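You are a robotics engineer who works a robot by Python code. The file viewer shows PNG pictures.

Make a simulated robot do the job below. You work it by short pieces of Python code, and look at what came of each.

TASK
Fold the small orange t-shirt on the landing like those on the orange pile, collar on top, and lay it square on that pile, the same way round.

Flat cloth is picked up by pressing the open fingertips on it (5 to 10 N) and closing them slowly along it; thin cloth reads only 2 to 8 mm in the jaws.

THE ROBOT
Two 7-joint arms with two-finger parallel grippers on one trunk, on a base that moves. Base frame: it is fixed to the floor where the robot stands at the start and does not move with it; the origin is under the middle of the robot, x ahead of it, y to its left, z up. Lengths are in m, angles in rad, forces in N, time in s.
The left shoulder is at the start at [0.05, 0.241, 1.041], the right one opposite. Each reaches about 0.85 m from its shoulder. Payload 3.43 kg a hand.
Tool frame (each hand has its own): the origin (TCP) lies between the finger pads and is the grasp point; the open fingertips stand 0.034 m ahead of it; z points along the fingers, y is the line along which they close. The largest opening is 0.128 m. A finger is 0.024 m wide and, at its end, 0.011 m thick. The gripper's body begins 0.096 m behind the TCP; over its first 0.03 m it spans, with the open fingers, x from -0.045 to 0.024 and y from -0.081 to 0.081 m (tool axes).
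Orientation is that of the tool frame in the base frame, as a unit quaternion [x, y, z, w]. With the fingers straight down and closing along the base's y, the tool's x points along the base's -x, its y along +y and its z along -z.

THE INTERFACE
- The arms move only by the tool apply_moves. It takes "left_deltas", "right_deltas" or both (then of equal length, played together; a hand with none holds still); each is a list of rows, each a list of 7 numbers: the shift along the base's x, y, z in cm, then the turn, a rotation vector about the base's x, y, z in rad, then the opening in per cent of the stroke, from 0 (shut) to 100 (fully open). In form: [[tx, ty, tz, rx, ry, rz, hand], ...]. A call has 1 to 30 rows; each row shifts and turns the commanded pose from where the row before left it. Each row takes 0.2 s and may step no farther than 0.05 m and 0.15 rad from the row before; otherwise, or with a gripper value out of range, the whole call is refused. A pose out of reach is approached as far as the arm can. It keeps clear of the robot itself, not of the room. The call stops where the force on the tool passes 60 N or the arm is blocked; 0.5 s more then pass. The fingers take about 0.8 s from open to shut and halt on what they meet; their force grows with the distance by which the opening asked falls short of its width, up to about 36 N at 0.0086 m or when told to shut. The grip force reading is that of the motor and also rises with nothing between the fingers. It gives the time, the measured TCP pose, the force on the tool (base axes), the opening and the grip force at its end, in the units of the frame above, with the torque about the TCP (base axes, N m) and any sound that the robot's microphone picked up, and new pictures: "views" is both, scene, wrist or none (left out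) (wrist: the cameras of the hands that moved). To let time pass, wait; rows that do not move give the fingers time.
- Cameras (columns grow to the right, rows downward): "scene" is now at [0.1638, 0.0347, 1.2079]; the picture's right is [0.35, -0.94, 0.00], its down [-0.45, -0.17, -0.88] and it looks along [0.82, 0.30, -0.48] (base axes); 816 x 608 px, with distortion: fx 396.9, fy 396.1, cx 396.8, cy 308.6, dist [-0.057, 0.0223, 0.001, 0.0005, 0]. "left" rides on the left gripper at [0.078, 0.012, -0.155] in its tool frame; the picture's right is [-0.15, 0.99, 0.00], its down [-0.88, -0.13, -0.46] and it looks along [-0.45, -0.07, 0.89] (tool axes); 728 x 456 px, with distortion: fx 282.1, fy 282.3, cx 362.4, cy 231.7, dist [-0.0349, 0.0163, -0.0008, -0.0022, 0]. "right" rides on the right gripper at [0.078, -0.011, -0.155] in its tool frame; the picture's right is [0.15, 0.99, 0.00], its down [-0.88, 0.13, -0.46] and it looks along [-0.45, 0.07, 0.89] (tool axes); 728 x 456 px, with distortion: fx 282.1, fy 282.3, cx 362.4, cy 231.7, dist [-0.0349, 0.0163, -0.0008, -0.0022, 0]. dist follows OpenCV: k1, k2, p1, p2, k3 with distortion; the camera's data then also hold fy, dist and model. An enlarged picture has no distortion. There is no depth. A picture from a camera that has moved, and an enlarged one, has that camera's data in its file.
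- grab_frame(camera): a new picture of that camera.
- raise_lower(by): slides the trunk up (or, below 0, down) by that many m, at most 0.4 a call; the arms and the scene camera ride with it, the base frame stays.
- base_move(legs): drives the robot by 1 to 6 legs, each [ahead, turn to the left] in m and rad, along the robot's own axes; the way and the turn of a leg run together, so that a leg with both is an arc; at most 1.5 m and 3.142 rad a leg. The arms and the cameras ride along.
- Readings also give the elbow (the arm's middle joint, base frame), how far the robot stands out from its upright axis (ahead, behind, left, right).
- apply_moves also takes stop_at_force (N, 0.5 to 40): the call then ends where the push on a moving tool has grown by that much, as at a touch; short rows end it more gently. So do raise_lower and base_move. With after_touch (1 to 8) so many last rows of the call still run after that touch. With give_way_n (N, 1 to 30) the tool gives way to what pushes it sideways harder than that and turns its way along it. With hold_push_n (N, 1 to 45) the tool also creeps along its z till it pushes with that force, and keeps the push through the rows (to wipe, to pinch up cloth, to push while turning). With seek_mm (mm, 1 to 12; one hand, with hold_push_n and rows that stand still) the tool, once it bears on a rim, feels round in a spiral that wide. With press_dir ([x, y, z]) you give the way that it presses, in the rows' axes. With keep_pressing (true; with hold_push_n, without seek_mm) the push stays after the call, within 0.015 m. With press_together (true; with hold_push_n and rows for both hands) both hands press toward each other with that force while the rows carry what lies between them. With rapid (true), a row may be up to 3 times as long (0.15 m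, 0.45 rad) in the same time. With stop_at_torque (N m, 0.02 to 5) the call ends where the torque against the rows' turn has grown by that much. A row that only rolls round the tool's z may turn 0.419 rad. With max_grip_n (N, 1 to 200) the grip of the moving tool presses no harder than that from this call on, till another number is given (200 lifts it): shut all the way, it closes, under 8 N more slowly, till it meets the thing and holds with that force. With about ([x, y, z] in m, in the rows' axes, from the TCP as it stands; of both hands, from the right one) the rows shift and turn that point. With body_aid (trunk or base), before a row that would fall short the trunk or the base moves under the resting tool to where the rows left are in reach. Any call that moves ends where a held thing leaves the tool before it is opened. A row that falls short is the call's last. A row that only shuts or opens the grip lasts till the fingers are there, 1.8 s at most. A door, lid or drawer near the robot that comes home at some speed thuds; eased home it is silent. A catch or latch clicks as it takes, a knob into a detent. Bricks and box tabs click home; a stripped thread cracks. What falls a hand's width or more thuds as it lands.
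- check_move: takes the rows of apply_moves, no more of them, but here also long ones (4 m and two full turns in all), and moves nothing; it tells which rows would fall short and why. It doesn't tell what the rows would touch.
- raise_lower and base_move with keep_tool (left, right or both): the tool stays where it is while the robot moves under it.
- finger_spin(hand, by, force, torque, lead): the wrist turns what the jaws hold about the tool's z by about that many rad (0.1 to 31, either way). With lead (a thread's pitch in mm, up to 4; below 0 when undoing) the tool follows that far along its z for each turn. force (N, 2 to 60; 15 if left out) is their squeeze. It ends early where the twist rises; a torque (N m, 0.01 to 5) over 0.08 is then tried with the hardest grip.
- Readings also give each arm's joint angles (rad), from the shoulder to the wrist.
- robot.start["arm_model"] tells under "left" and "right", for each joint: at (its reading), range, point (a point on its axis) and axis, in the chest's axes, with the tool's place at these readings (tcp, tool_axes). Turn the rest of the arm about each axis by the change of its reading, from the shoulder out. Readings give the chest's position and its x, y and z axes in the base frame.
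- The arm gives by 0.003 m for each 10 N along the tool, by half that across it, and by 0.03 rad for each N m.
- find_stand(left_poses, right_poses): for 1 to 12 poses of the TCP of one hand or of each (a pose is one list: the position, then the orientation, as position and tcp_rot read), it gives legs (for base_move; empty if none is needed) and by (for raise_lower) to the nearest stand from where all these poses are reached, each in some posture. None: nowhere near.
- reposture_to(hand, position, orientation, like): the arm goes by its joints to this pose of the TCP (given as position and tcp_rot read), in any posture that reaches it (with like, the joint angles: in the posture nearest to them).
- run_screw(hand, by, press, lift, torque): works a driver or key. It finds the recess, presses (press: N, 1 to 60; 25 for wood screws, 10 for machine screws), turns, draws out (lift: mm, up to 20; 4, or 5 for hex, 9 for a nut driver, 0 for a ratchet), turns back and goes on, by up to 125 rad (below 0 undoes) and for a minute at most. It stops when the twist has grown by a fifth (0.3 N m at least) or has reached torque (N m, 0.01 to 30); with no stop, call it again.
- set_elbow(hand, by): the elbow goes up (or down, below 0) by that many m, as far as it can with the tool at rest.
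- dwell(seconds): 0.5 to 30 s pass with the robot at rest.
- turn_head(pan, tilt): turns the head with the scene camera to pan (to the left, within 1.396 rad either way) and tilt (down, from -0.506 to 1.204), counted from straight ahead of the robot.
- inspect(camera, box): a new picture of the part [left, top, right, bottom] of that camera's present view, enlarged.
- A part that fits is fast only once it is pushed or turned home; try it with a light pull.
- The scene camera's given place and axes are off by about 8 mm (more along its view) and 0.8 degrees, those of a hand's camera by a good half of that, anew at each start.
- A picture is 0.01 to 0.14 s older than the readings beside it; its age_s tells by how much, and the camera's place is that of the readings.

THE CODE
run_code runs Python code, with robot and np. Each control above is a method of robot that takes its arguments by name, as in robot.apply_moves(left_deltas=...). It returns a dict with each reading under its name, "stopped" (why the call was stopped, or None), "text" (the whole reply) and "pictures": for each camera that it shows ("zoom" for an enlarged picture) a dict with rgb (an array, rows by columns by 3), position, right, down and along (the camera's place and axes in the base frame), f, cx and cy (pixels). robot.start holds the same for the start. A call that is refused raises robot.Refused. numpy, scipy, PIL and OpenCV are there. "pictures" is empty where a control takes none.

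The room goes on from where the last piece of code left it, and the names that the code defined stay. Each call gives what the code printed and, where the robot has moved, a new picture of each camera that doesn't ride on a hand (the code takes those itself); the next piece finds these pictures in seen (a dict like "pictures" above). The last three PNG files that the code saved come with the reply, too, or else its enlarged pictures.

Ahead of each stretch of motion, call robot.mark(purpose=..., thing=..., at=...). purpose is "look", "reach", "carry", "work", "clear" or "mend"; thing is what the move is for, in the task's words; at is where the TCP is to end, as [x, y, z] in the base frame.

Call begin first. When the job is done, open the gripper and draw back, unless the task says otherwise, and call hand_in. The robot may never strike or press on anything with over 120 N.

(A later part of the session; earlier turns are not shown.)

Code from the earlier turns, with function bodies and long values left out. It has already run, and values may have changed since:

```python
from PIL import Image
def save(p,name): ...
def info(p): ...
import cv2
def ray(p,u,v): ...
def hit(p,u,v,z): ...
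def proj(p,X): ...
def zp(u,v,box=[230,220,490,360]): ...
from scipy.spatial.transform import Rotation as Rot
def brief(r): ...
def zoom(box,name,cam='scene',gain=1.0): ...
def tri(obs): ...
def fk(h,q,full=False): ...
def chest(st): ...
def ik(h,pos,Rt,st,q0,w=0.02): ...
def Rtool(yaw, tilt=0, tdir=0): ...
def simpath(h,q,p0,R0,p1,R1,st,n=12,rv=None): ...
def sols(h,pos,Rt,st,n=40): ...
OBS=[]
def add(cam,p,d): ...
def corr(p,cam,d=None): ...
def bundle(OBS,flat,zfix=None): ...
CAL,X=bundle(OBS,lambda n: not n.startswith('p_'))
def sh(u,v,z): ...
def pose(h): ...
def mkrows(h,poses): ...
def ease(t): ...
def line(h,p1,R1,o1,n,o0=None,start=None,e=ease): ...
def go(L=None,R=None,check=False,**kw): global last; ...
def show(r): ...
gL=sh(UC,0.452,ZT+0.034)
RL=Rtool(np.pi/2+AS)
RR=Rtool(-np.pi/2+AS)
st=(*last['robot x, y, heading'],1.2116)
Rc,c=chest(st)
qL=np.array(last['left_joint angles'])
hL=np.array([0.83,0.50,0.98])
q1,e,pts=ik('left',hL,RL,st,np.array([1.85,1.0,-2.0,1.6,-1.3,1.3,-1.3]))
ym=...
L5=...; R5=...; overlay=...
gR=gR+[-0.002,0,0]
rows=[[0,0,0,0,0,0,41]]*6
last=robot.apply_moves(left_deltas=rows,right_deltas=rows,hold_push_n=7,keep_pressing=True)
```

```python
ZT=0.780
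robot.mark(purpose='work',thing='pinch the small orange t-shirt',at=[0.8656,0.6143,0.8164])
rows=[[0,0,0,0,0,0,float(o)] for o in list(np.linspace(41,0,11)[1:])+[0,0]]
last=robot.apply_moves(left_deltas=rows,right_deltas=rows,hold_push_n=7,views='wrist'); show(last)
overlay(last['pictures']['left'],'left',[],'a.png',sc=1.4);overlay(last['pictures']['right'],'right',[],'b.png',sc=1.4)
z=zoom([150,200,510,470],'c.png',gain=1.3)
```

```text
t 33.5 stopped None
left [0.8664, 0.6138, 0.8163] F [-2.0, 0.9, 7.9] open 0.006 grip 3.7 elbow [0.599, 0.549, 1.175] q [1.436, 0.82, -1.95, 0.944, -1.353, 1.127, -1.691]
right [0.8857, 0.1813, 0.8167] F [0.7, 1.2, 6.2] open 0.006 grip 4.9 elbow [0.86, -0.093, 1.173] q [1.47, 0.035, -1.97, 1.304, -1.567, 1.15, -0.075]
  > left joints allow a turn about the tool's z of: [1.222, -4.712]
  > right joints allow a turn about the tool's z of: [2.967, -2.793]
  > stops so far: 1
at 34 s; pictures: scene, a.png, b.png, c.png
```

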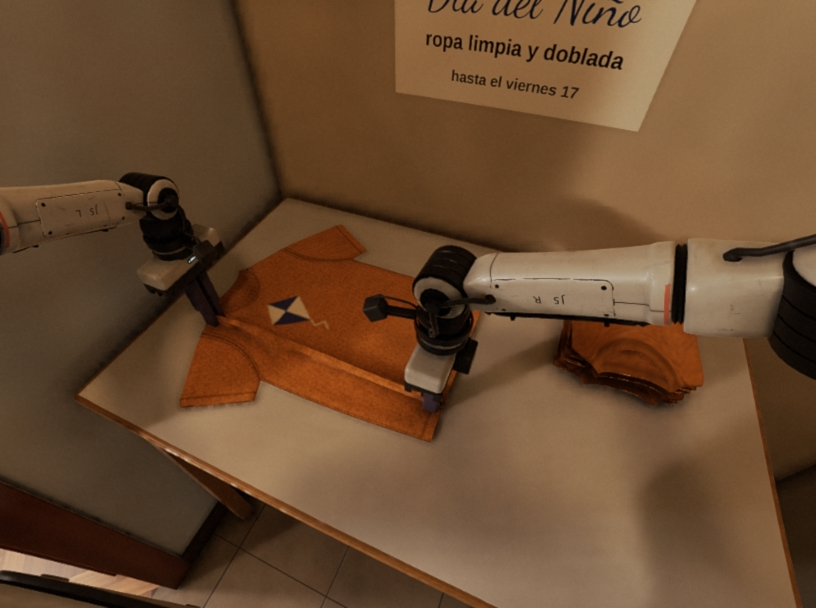

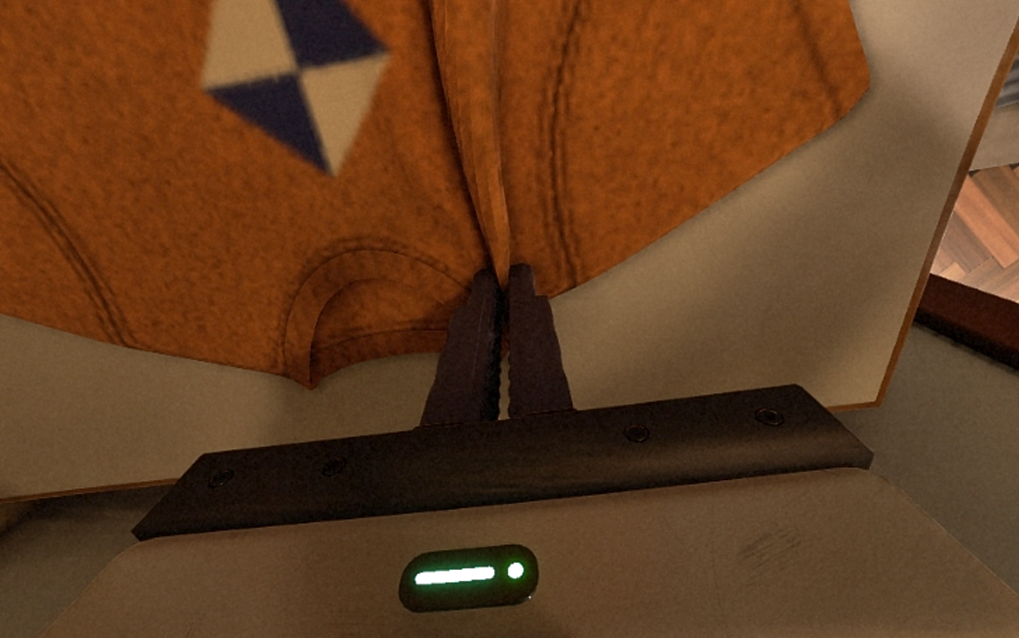

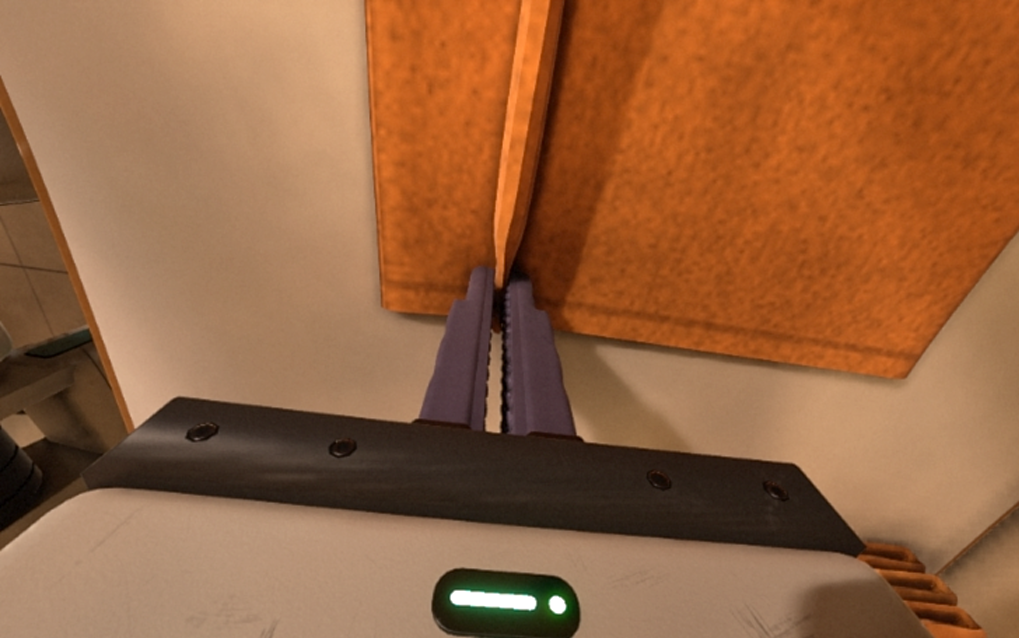

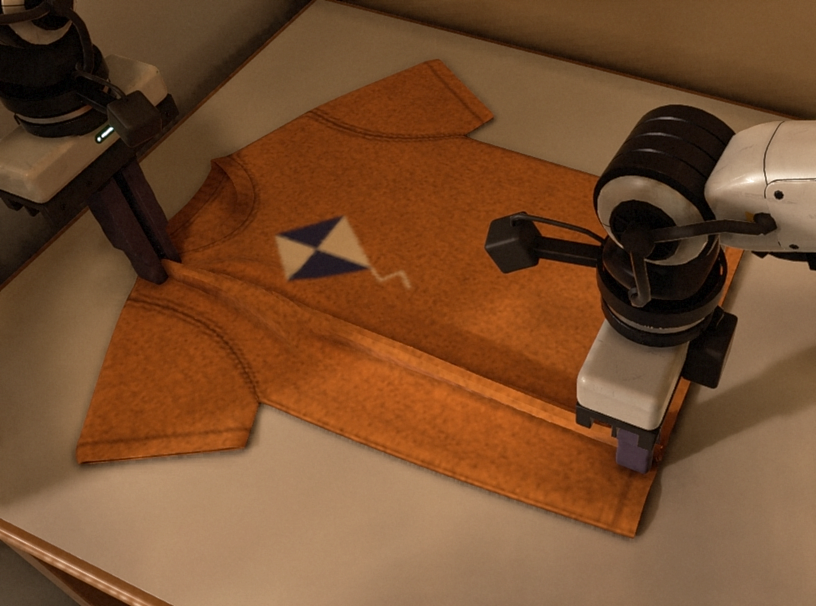

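```python
robot.mark(purpose='work',thing='lift the small orange t-shirt by its fold line',at=[0.866,0.60,0.95])
pL0,_=pose('left');pR0,_=pose('right')
d=np.array([0.0,-0.01,0.13])
go(L=line('left',pL0+d,RL,0,7),R=line('right',pR0+d,RR,0,7),views='wrist')
overlay(last['pictures']['left'],'left',[],'a.png',sc=1.2);overlay(last['pictures']['right'],'right',[],'b.png',sc=1.2)
z=zoom([130,200,510,490],'c.png',gain=1.3)
```

```text
t 35.5 stopped None
left [0.8658, 0.6037, 0.9434] F [-0.3, -1.1, 0.2] open 0.0039 grip 36.1 elbow [0.573, 0.565, 1.232] q [1.698, 0.923, -1.913, 1.154, -1.405, 1.389, -1.576]
right [0.8855, 0.1712, 0.9435] F [-1.5, 0.7, -1.5] open 0.0039 grip 35.9 elbow [0.867, -0.12, 1.244] q [1.689, 0.126, -1.827, 1.466, -1.417, 1.351, -0.051]
  > left joints allow a turn about the tool's z of: [1.396, -4.712]
  > right joints allow a turn about the tool's z of: [3.142, -2.967]
  > stops so far: 1
at 36 s; pictures: scene, a.png, b.png, c.png
```

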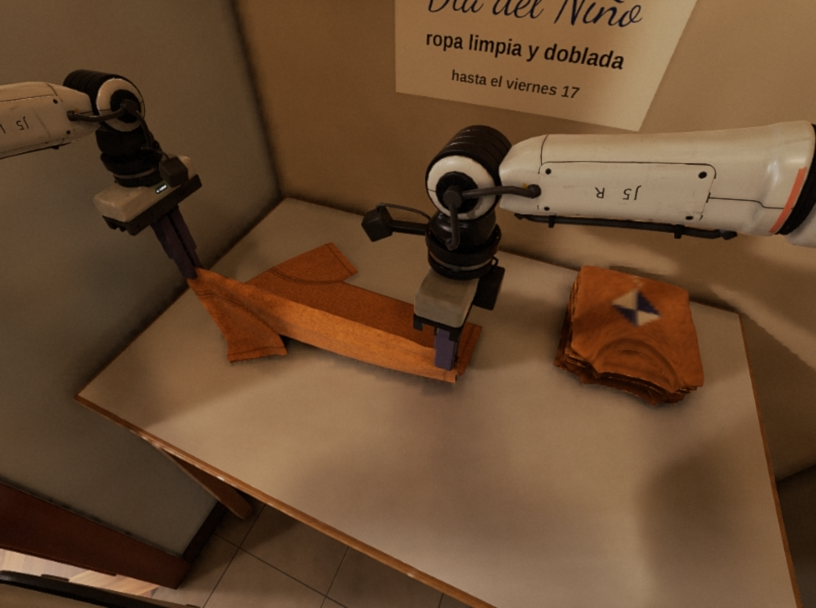

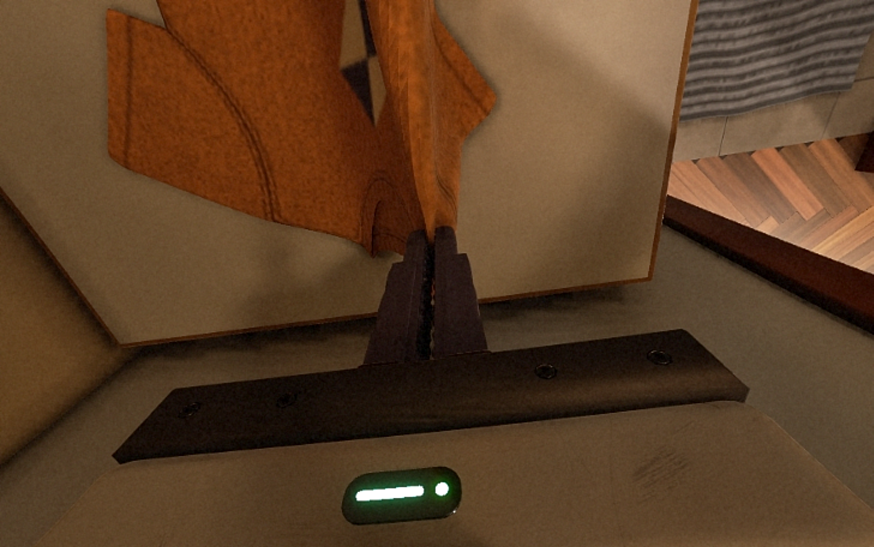

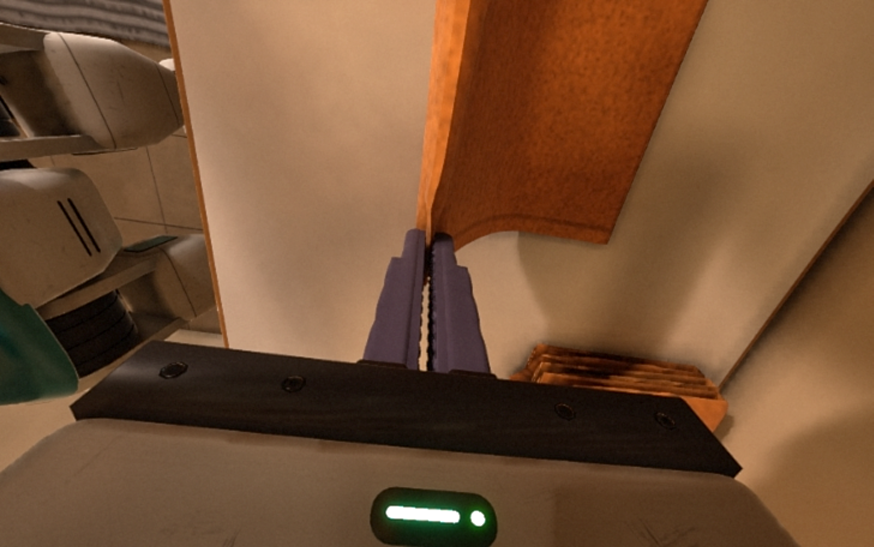

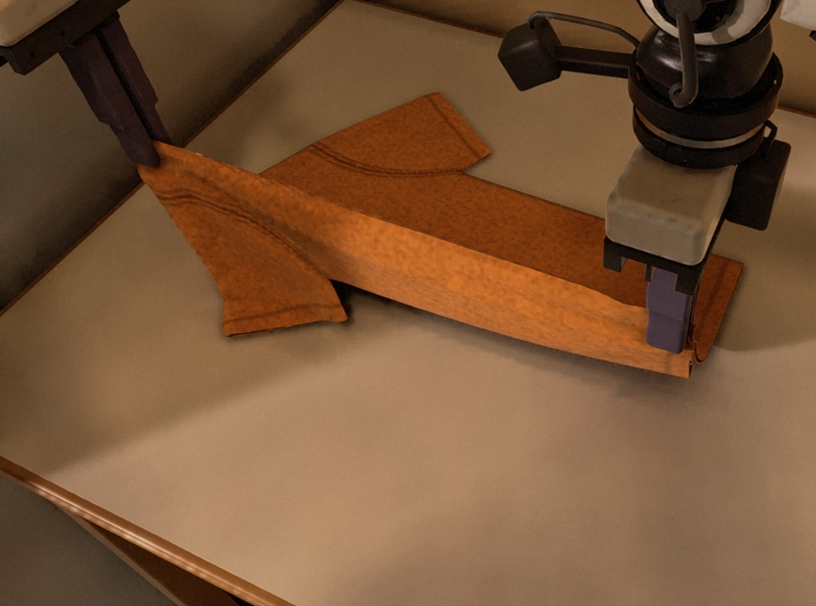

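```python
PH=0.08; eU=np.array([np.cos(PH),np.sin(PH),0]); eV=np.array([-np.sin(PH),np.cos(PH),0]); SEP=np.linalg.norm((pL0-pR0)[:2])+0.002
print(SEP)
F0=np.array([0.832,0.058,0])
def pair(du,z,tilt=0):
    # du, z: place of the fingertips' middle
    out=[]
    for base,yaw in [(F0+SEP*eV,np.pi/2),(F0,-np.pi/2)]:
        Rm=Rtool(yaw+PH,tilt,PH); tip=base+du*eU+[0,0,z]; out.append((tip-0.034*Rm[:,2],Rm,0))
    return out
tl,tr=pair(0.0,ZT+0.385)
Lp=line('left',tl[0],tl[1],0,14);Rp=line('right',tr[0],tr[1],0,14)
go(L=Lp,R=Rp,check=True)
st=(*last['robot x, y, heading'],1.2116)
for h,q in [('left',last['left_joint angles']),('right',last['right_joint angles'])]:
    q=np.array(q); i=0 if h=='left' else 1
    for du,z,t in [(0,1.165,0),(0.19,0.97,0.2),(0.0,0.80,0.55)]:
        q,e,pts=ik(h,*pair(du,z,t)[i][:2],st,q); print(h,q,round(e,3),pts[3],pts[5])
print(sols('right',[0.835,0.285,0.82],Rtool(PH),st,15)[:2])
```

```text
0.4349304101122951
every row is in reach
left [ 2.2139  0.962  -1.7616  1.5253 -1.214   1.9247 -1.1626] 0.0 [0.5271 0.5638 1.3246] [0.7972 0.4915 1.435 ]
left [ 1.7527  0.6771 -1.837   1.1126 -1.4225  1.3044 -1.3375] 0.0 [0.6339 0.5265 1.2523] [0.9331 0.5024 1.2346]
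left [ 1.3097  1.3902 -1.9503  2.0838 -2.4831  0.6594 -0.595 ] 0.001 [0.4273 0.5975 1.1853] [0.6567 0.4803 1.0303]
right [ 2.1341  0.4744 -1.5133  1.7564 -1.0106  1.7717 -0.0319] 0.0 [ 0.829  -0.2343  1.3647] [0.8319 0.058  1.435 ]
right [ 1.8004  0.4322 -1.8277  1.5035 -1.5417  1.3624 -0.3244] 0.0 [ 0.8674 -0.212   1.2725] [0.9678 0.0689 1.2346]
right [ 1.3217  0.3157 -2.0669  2.1904 -2.5539  1.6156  0.6901] 0.001 [ 0.864  -0.1789  1.1283] [0.6913 0.0468 1.0301]
[(np.float64(0.13895556395924613), array([ 1.1264, -0.2625, -1.4788,  0.9753,  1.0998, -1.4984,  1.4191]), array([ 0.7959, -0.0117,  1.0867])), (np.float64(0.1291191186470187), array([ 1.0577, -0.2723, -1.3679,  0.9754,  0.9733, -1.5579,  1.3838]), array([ 0.7866, -0.0115,  1.0711]))]
at 36 s; pictures: scene
```

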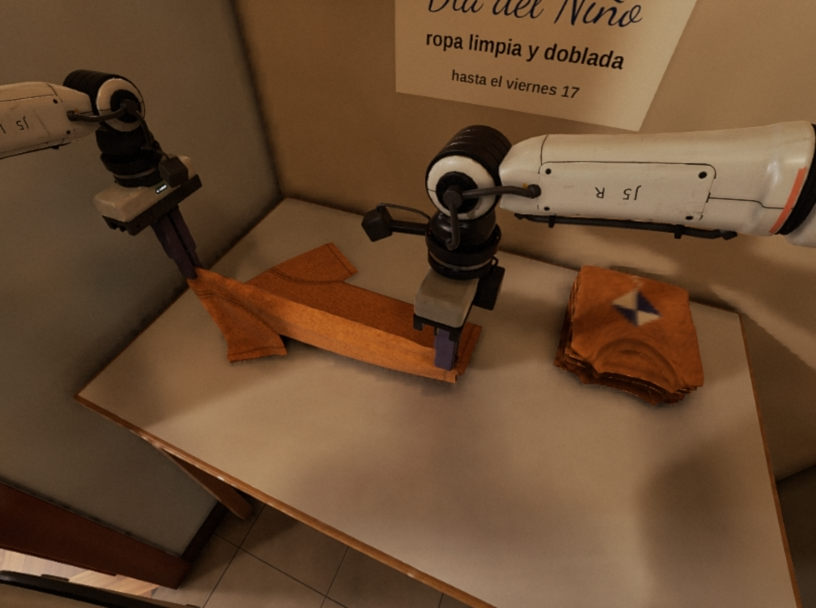

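```python
robot.mark(purpose='work',thing='lift the small orange t-shirt to hang from its fold line',at=tl[0].tolist())
go(L=Lp,R=Rp,views='wrist')
def trio():
    ims=[]
    for h in ['left','right']:
        p=robot.grab_frame(camera=h)['pictures'][h]; PIC[h]=p; ims.append(overlay(p,h,[]))
    Image.fromarray(np.vstack(ims)).save('a.png')
    PIC['scene']=robot.grab_frame(camera='scene')['pictures']['scene']
PIC={}
robot.dwell(seconds=0.5)
trio()
```

```text
t 39.0 stopped None
left [0.7977, 0.4917, 1.1984] F [-1.1, -0.5, -1.5] open 0.0039 grip 36.1 elbow [0.526, 0.562, 1.324] q [2.22, 0.969, -1.772, 1.524, -1.216, 1.922, -1.173]
right [0.8317, 0.0572, 1.1991] F [-0.8, 1.9, -1.5] open 0.0039 grip 36.1 elbow [0.827, -0.236, 1.3669] q [2.142, 0.464, -1.522, 1.751, -1.009, 1.765, -0.038]
  > left joints allow a turn about the tool's z of: [1.745, -4.363]
  > right joints allow a turn about the tool's z of: [3.665, -2.967]
  > stops so far: 1
at 40 s; pictures: scene, a.png
```

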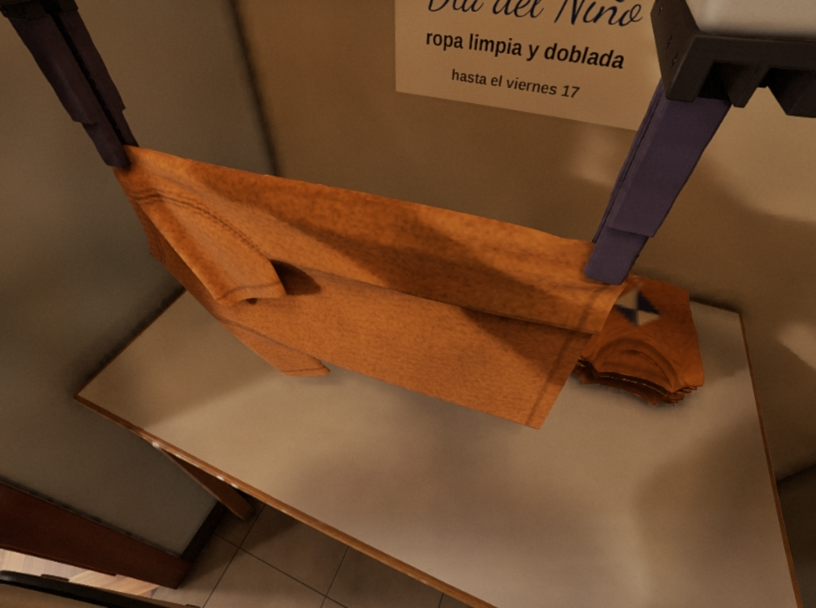

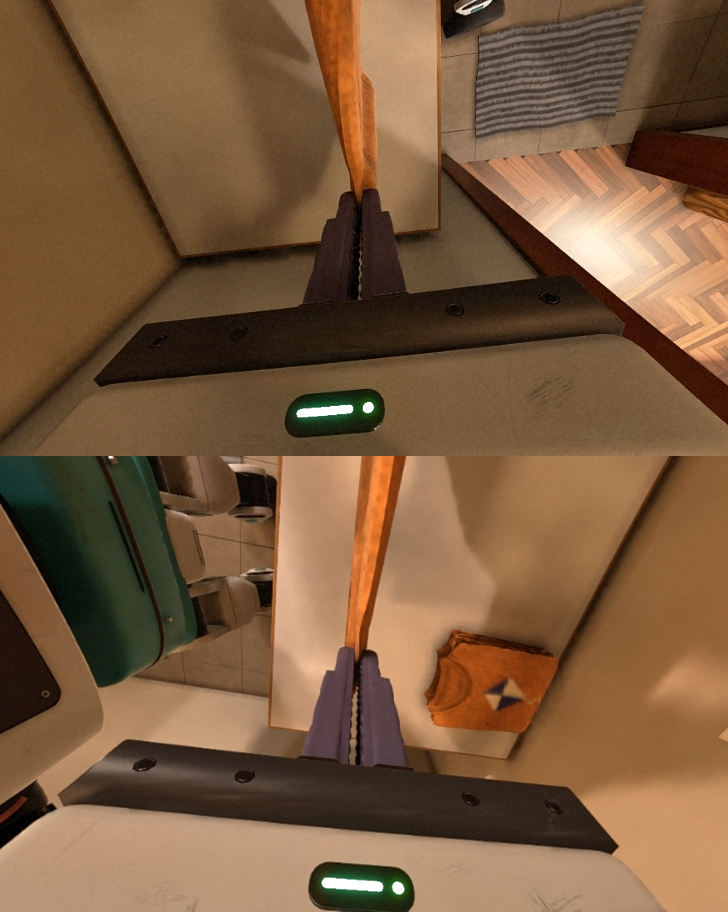

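```python
s6=PIC['scene']; R6=PIC['right']
z6=zoom([100,130,660,450],'b.png',gain=1.2)
zr6=zoom([400,150,600,300],'c.png',cam='right',gain=1.2)
def plane(p,cam,u,v,p0,n):
    o,d=ray(corr(p,cam),u,v); return o+d*((p0-o)@n)/(d@n)
def loc(P_): return np.array([(P_-F0)@eU,(P_-F0)@eV,P_[2]-ZT])
for n,q in dict(hemA=(539,429),hemC=(598,333),slvAb=(330,372),slvAt=(290,376),slvCb=(287,295),slvCt=(222,305),neck=(152,255),top=(360,198),topR=(620,288)).items():
    print(n,loc(plane(s6,'scene',*q,F0,eU)))
```

```text
hemA [-0.     -0.0189  0.1458]
hemC [-0.     -0.019   0.3202]
slvAb [-0.      0.248   0.1096]
slvAt [-0.      0.3244  0.0537]
slvCb [-0.      0.2806  0.2479]
slvCt [-0.      0.396   0.1847]
neck [-0.      0.4809  0.2446]
top [-0.      0.1793  0.3944]
topR [ 0.     -0.0161  0.3695]
at 40 s; pictures: b.png, c.png
```

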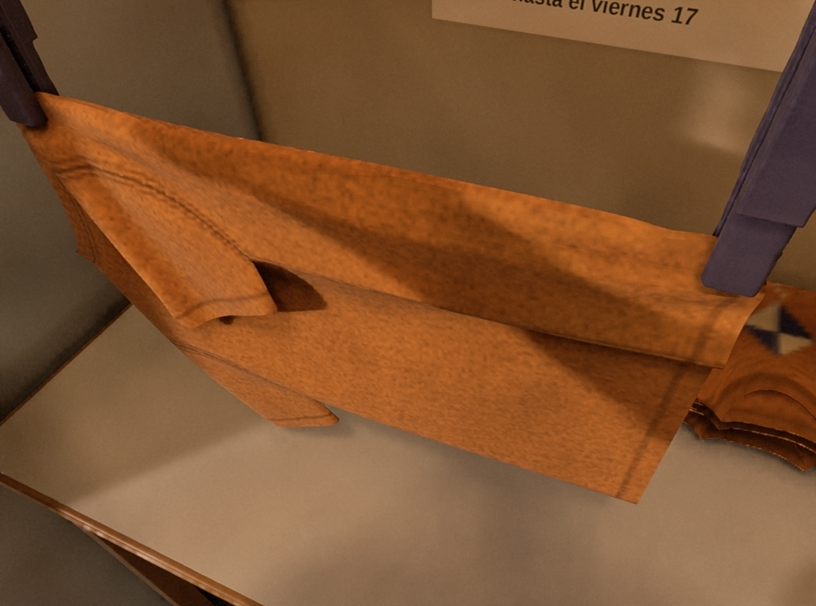

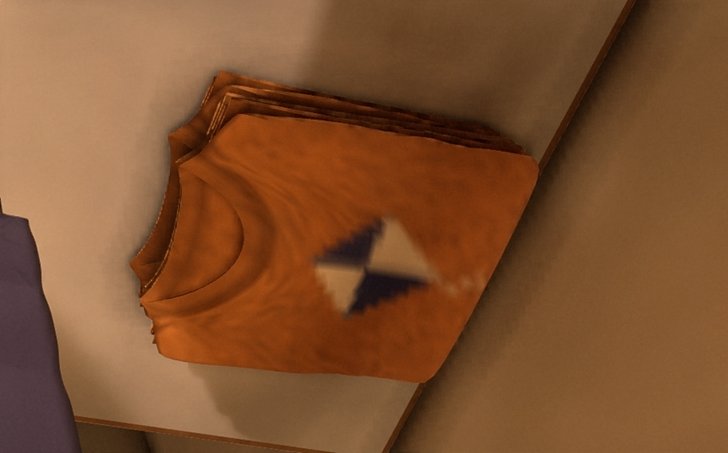

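```python
from scipy.interpolate import PchipInterpolator
def curve(way,n,e=ease):
    way=np.array(way,float); s_=np.r_[0,np.cumsum(np.linalg.norm(np.diff(way[:,:2],axis=0),axis=1))]; f=PchipInterpolator(s_/s_[-1],way)
    return [f(e(k/n)) for k in range(1,n+1)]
way=[(0,0.405,0),(0.015,0.385,0),(0.048,0.357,0),(0.122,0.280,0),(0.192,0.208,0)]
cv=curve(way,16)
Lp=[pair(u,ZT+h-0.02,t)[0] for u,h,t in cv];Rp=[pair(u,ZT+h-0.02,t)[1] for u,h,t in cv]
go(L=Lp,R=Rp,check=True)
robot.mark(purpose='work',thing='fold the far side of the t-shirt under',at=Lp[-1][0].tolist())
go(L=Lp,R=Rp); trio()
z7=zoom([180,180,620,480],'b.png',gain=1.3)
```

```text
every row is in reach
t 43.4 stopped None
left [0.9886, 0.5065, 1.0017] F [-1.2, -0.7, 0.4] open 0.0039 grip 35.5 elbow [0.691, 0.464, 1.243] q [1.696, 0.417, -1.845, 0.62, -1.321, 1.539, -1.571]
right [1.0237, 0.0737, 1.002] F [-1.6, 1.0, 0.3] open 0.0039 grip 36.7 elbow [0.872, -0.185, 1.255] q [1.726, 0.339, -1.752, 1.204, -1.389, 1.503, -0.536]
  > left joints allow a turn about the tool's z of: [1.396, -4.538]
  > right joints allow a turn about the tool's z of: [3.84, -2.443]
  > stops so far: 1
at 44 s; pictures: scene, a.png, b.png
```

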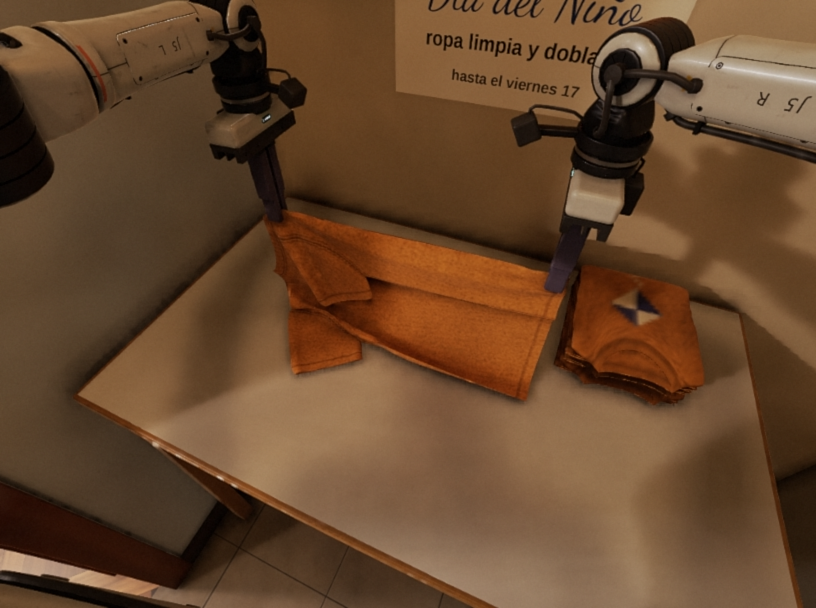

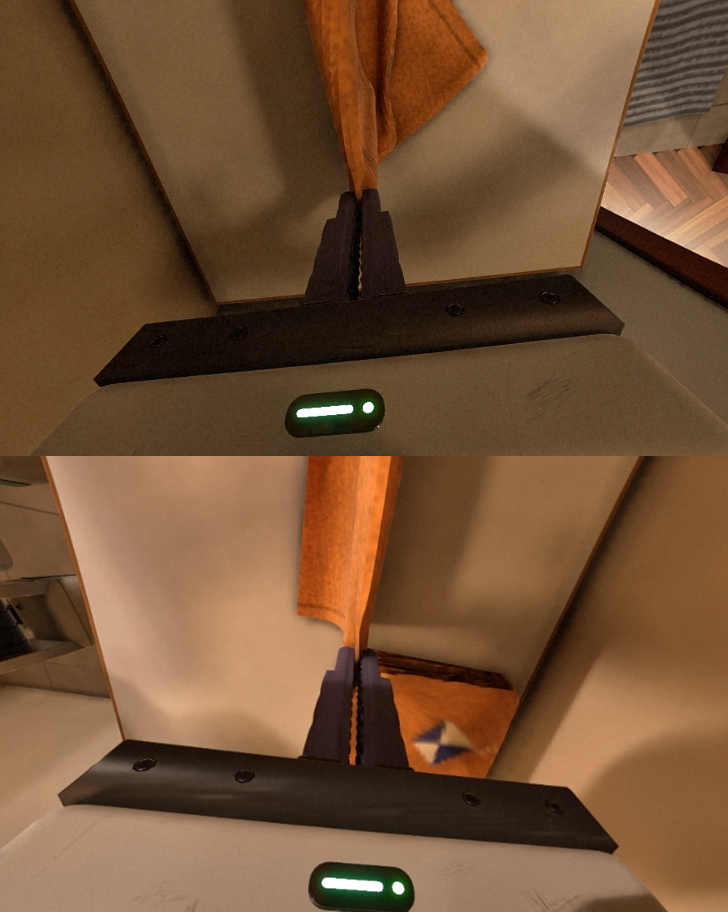

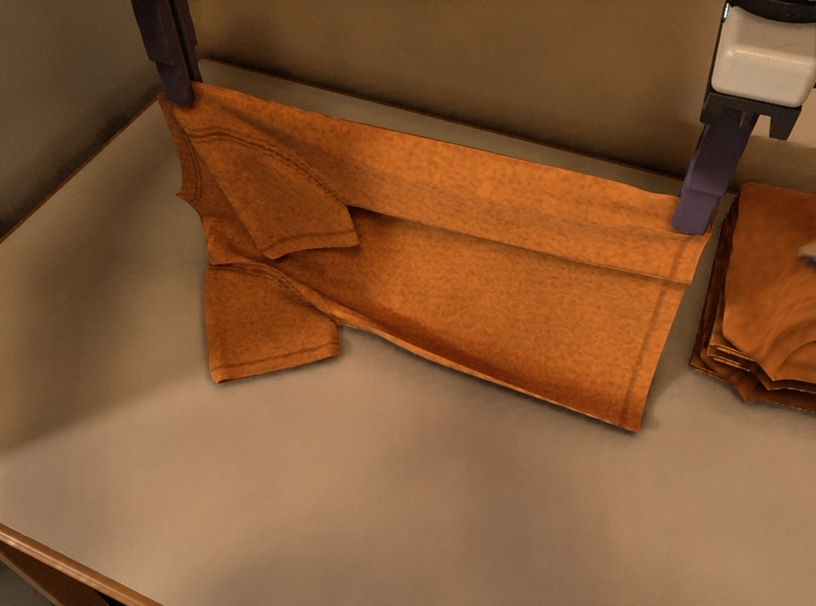

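```python
def tab(p,cam,u,v,dz=0.003): return loc(hit(corr(p,cam),u,v,ZT+dz))
for n,q in dict(hemA=(638,432),slvAt=(216,382),slvAb=(340,356),pit=(338,324),sh=(207,266),mid=(450,366),m2=(380,333),m3=(540,400)).items(): print(n,tab(z7,'scene',*q))
print('right cam hemA',tab(PIC['right'],'right',297,614-456),'left cam slvAt',tab(PIC['left'],'left',488,63))
z=zoom([270,270,420,385],'b.png',gain=1.5)
z=zoom([320,0,520,190],'c.png',cam='left',gain=1.6)
```

```text
hemA [ 0.1189 -0.0179  0.003 ]
slvAt [0.0296 0.3462 0.003 ]
slvAb [0.0964 0.2532 0.003 ]
pit [0.1293 0.2706 0.003 ]
sh [0.1474 0.4288 0.003 ]
mid [0.1234 0.1541 0.003 ]
m2 [0.1342 0.2287 0.003 ]
m3 [0.1188 0.0681 0.003 ]
right cam hemA [ 0.1117 -0.0156  0.003 ] left cam slvAt [0.0336 0.3547 0.003 ]
at 45 s; pictures: b.png, c.png
```

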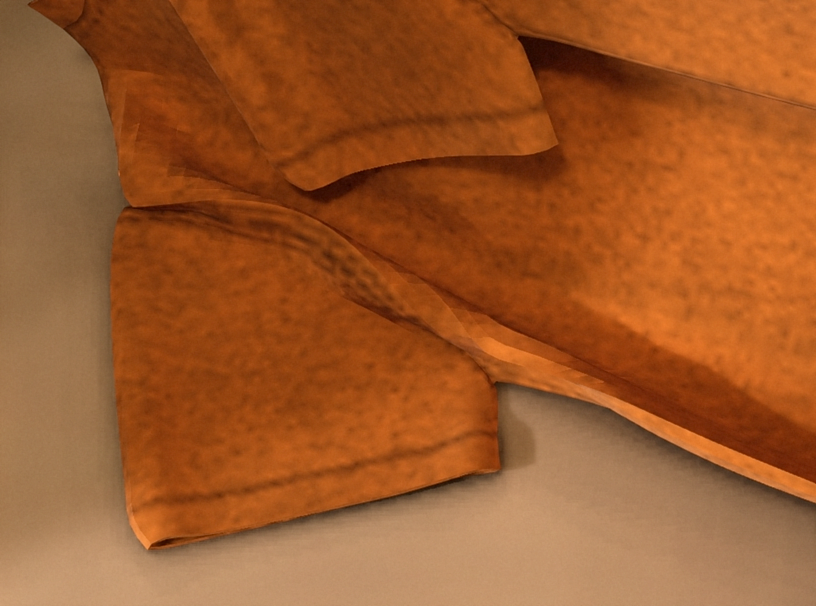

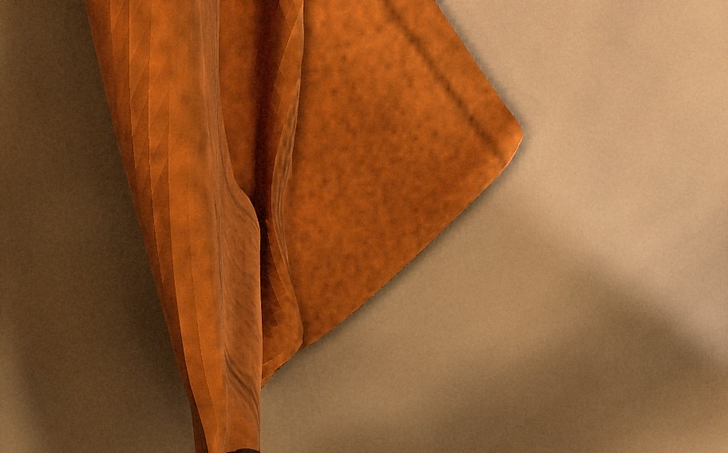

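```python
cv=curve([(0.192,0.208,0),(0.212,0.218,0.12),(0.232,0.228,0.25)],6)
Lp=[pair(u,ZT+h-0.02,t)[0] for u,h,t in cv];Rp=[pair(u,ZT+h-0.02,t)[1] for u,h,t in cv]
go(L=Lp,R=Rp,check=True)
robot.mark(purpose='work',thing='smooth the far sleeve of the t-shirt',at=Lp[-1][0].tolist())
go(L=Lp,R=Rp); trio()
z7=zoom([220,180,620,440],'b.png',gain=1.3)
```

```text
every row is in reach
t 46.3 stopped None
left [1.0191, 0.5101, 1.0214] F [-1.2, -0.6, -0.9] open 0.0039 grip 36.1 elbow [0.6609, 0.499, 1.254] q [1.744, 0.564, -1.817, 0.888, -1.389, 1.3, -1.442]
right [1.0549, 0.076, 1.0203] F [-0.9, 1.6, 0.8] open 0.0039 grip 36.0 elbow [0.868, -0.201, 1.27] q [1.785, 0.386, -1.787, 1.349, -1.573, 1.374, -0.426]
  > left joints allow a turn about the tool's z of: [1.571, -4.538]
  > right joints allow a turn about the tool's z of: [3.316, -2.443]
  > stops so far: 1
at 47 s; pictures: scene, a.png, b.png
```

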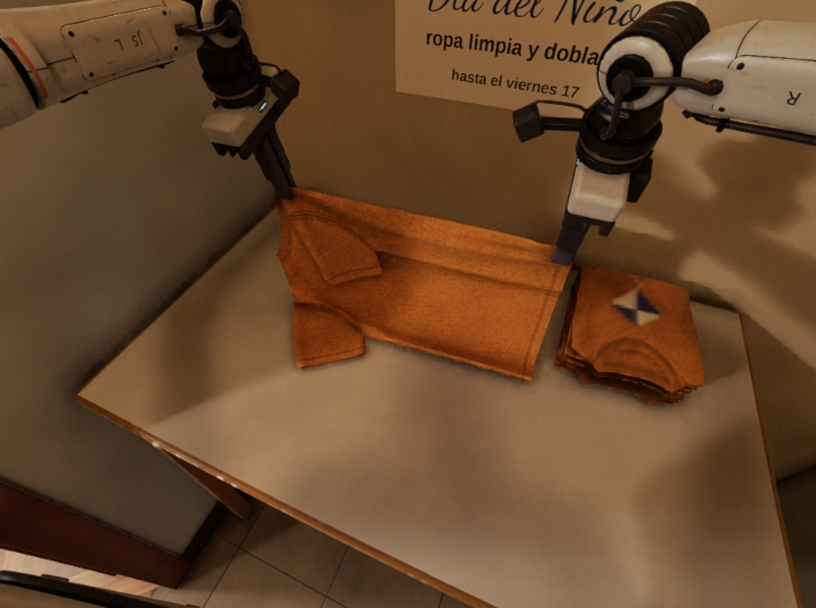

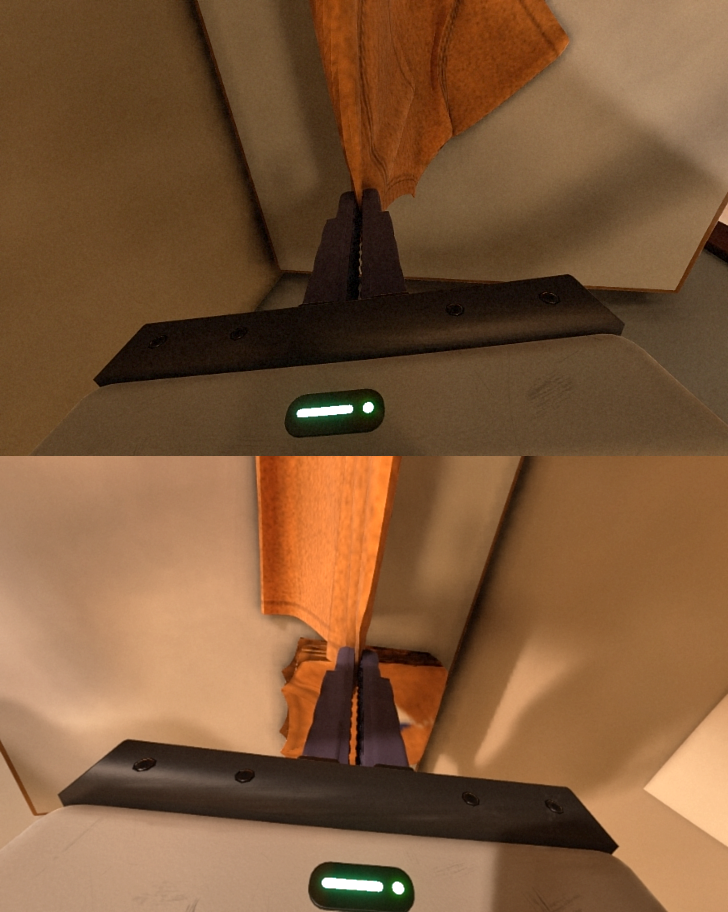

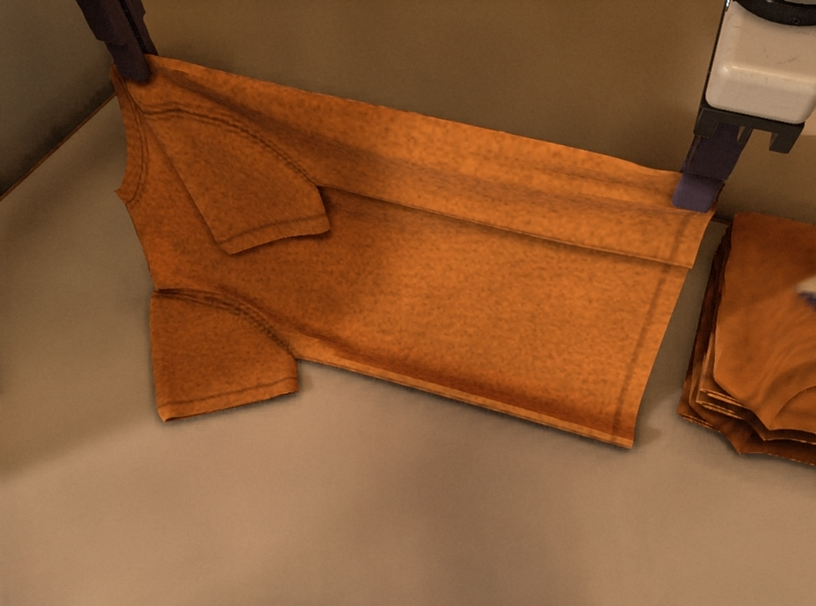

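```python
for n,q in dict(hemA=(632,448),slvAt=(163,420),slvAb=(299,391),pit=(298,358),sh=(152,292),mid=(450,400)).items(): print(n,tab(z7,'scene',*q))
print('right cam hemA',tab(PIC['right'],'right',262,614-456),'left cam slvAt',tab(PIC['left'],'left',569,39),tab(PIC['left'],'left',453,135))
add('right',zr6,dict(p_nL=(177,162),p_nR=(140,300),p_sL=(237,115),p_sR=(163,356),p_fL=(537,160),p_fR=(425,382),p_kc=(365,268)))
add('left',L5,dict(kc=(285/1.4,84/1.4),kN=(368/1.4,67/1.4),kF=(196/1.4,98/1.4),ktop=(312/1.4,176/1.4),neckF=(297/1.4,367/1.4),slvNt=(866/1.4,72/1.4),neckN=(461/1.4,346/1.4)))
add('right',R5,dict(hemN=(348/1.4,278/1.4),hemF=(902/1.4,353/1.4)))
CAL,X2=bundle(OBS,lambda n: not n.startswith('p_'),zfix=0.782)
for k in X2:
    if k.startswith('p_'): print(k,X2[k])
for n,q in dict(hemA=(632,448),slvAt=(163,420),slvAb=(299,391),pit=(298,358),sh=(152,292),mid=(450,400)).items(): print(n,tab(z7,'scene',*q))
print('right cam hemA',tab(PIC['right'],'right',262,614-456),'left cam slvAt',tab(PIC['left'],'left',569,39),tab(PIC['left'],'left',453,135))
```

```text
hemA [ 0.1573 -0.0209  0.003 ]
slvAt [0.0421 0.3454 0.003 ]
slvAb [0.11   0.2522 0.003 ]
pit [0.1418 0.2677 0.003 ]
sh [0.1627 0.4299 0.003 ]
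mid [0.1482 0.1294 0.003 ]
right cam hemA [ 0.1552 -0.0205  0.003 ] left cam slvAt [0.0477 0.3452 0.003 ] [0.1634 0.4294 0.003 ]
cost 26.92539619203848 z 0.7815436131726852 odo [ 0.0009 -0.0008  0.0003]
p_bnL [ 1.0228 -0.0267  0.7864]
p_bnR [ 1.0303 -0.1331  0.7866]
p_fL [1.252  0.027  0.8341]
p_fR [ 1.2627 -0.1553  0.8398]
p_kc [ 1.1778 -0.0765  0.8339]
p_nL [ 1.021  -0.0338  0.8287]
p_nR [ 1.0317 -0.1398  0.829 ]
p_sL [1.0452 0.0114 0.8342]
p_sR [ 1.0627 -0.1811  0.8318]
hemA [ 0.1592 -0.0196  0.003 ]
slvAt [0.0442 0.3487 0.003 ]
slvAb [0.1122 0.2549 0.003 ]
pit [0.1443 0.2704 0.003 ]
sh [0.1657 0.4336 0.003 ]
mid [0.1504 0.1313 0.003 ]
right cam hemA [ 0.1584 -0.0212  0.003 ] left cam slvAt [0.0448 0.346  0.003 ] [0.1615 0.4307 0.003 ]
at 47 s; pictures: none, as the robot has not moved
```

```python
def pair2(uL,uR,z,tilt):
    return pair(uL,z,tilt)[0],pair(uR,z,tilt)[1]
# columns: mean u of the tips, tip height, tilt, skew (right minus left)
way=[(0.232,0.208,0.25,0.0),(0.229,0.188,0.27,0.010),(0.214,0.168,0.30,0.016),(0.135,0.095,0.42,0.02)]
cv=curve(way,10)
def lr(cv):
    o=[pair2(u-k/2,u+k/2,ZT+z,t) for u,z,t,k in cv]; return [a for a,b in o],[b for a,b in o]
Lp,Rp=lr(cv)
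go(L=Lp,R=Rp,check=True)
robot.mark(purpose='work',thing='lay the body of the t-shirt over both sides',at=Lp[-1][0].tolist())
go(L=Lp,R=Rp); trio()
z8=zoom([220,220,620,480],'b.png',gain=1.3)
```

```text
every row is in reach
t 49.0 stopped None
left [0.9085, 0.5005, 0.9054] F [-0.5, -0.9, -1.6] open 0.0039 grip 35.9 elbow [0.542, 0.579, 1.22] q [1.667, 1.033, -1.988, 1.684, -1.794, 0.864, -0.991]
right [0.9624, 0.0684, 0.907] F [1.5, 0.2, 1.3] open 0.0039 grip 35.9 elbow [0.872, -0.218, 1.234] q [1.679, 0.44, -1.983, 1.852, -2.014, 1.23, 0.159]
  > left joints allow a turn about the tool's z of: [1.92, -4.014]
  > right joints allow a turn about the tool's z of: [3.491, -3.316]
  > stops so far: 1
at 49 s; pictures: scene, a.png, b.png
```

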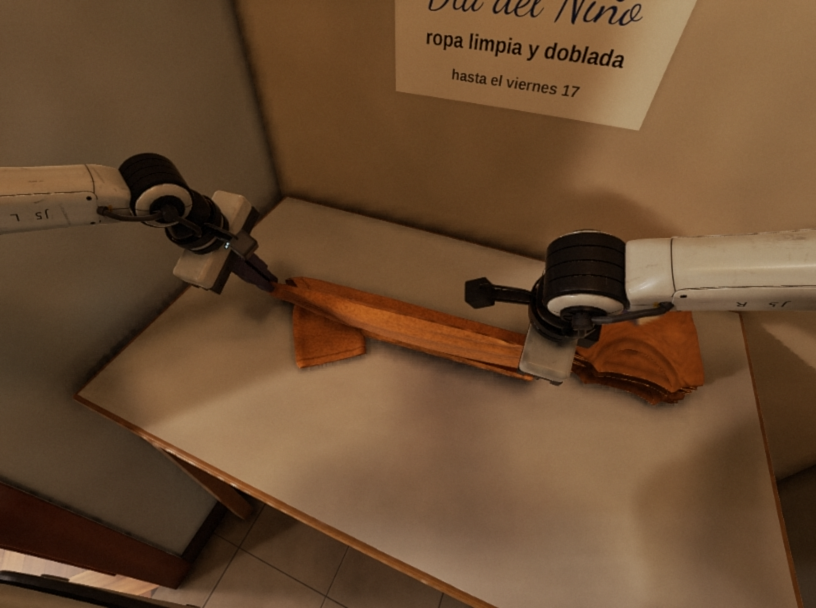

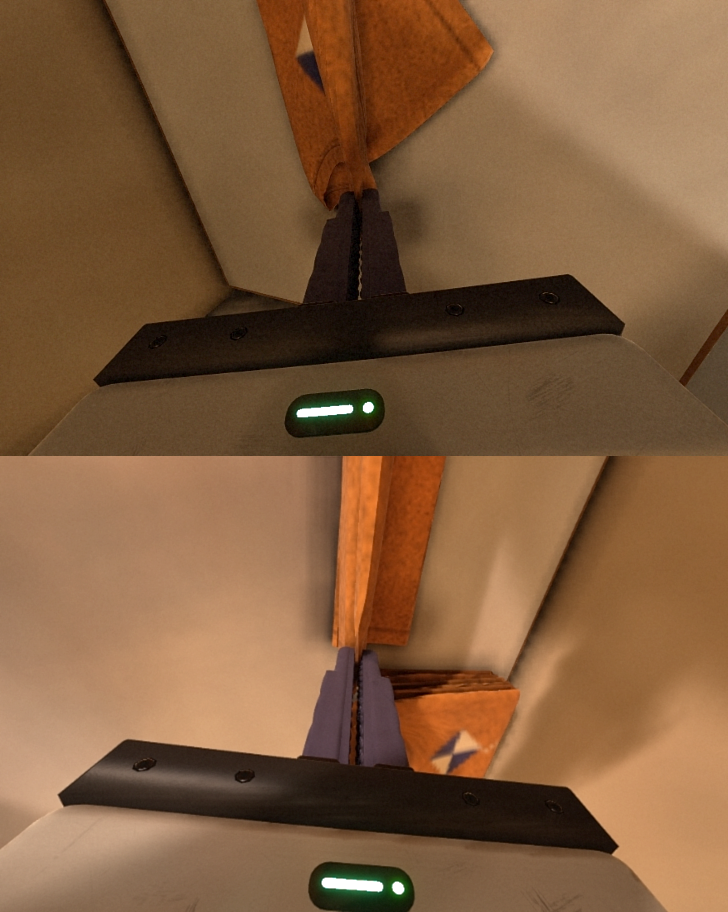

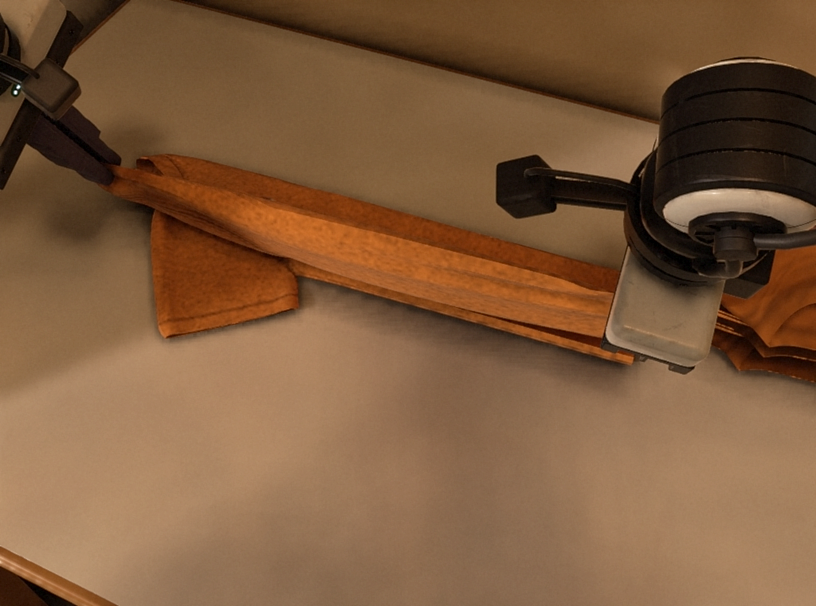

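```python
print(tab(PIC['right'],'right',408,644-456,0.012),tab(PIC['right'],'right',440,20,0.012),tab(PIC['left'],'left',290,130,0.012),tab(PIC['left'],'left',258,5,0.012))
cv=curve([(0.135,0.095,0.42,0.02),(0.092,0.052,0.50,0.02),(0.056,0.018,0.56,0.02)],8)
Lp,Rp=lr(cv)
go(L=Lp,R=Rp,check=True)
go(L=Lp,R=Rp); trio()
z8=zoom([220,220,620,480],'b.png',gain=1.3)
```

```text
[ 0.2478 -0.0161  0.012 ] [0.2409 0.1411 0.012 ] [0.2414 0.3877 0.012 ] [0.2417 0.2786 0.012 ]
every row is in reach
t 51.3 stopped None
left [0.8255, 0.4934, 0.8273] F [-1.7, -1.2, 0.9] open 0.0039 grip 35.9 elbow [0.471, 0.593, 1.186] q [1.422, 1.258, -2.039, 1.951, -2.417, 0.63, -0.585]
right [0.8801, 0.0621, 0.8262] F [0.7, 2.1, 0.7] open 0.0039 grip 35.5 elbow [0.872, -0.183, 1.172] q [1.477, 0.321, -2.145, 2.04, -2.468, 1.382, 0.623]
  > left joints allow a turn about the tool's z of: [2.618, -3.84]
  > right joints allow a turn about the tool's z of: [2.967, -4.014]
  > stops so far: 1
at 52 s; pictures: scene, a.png, b.png
```

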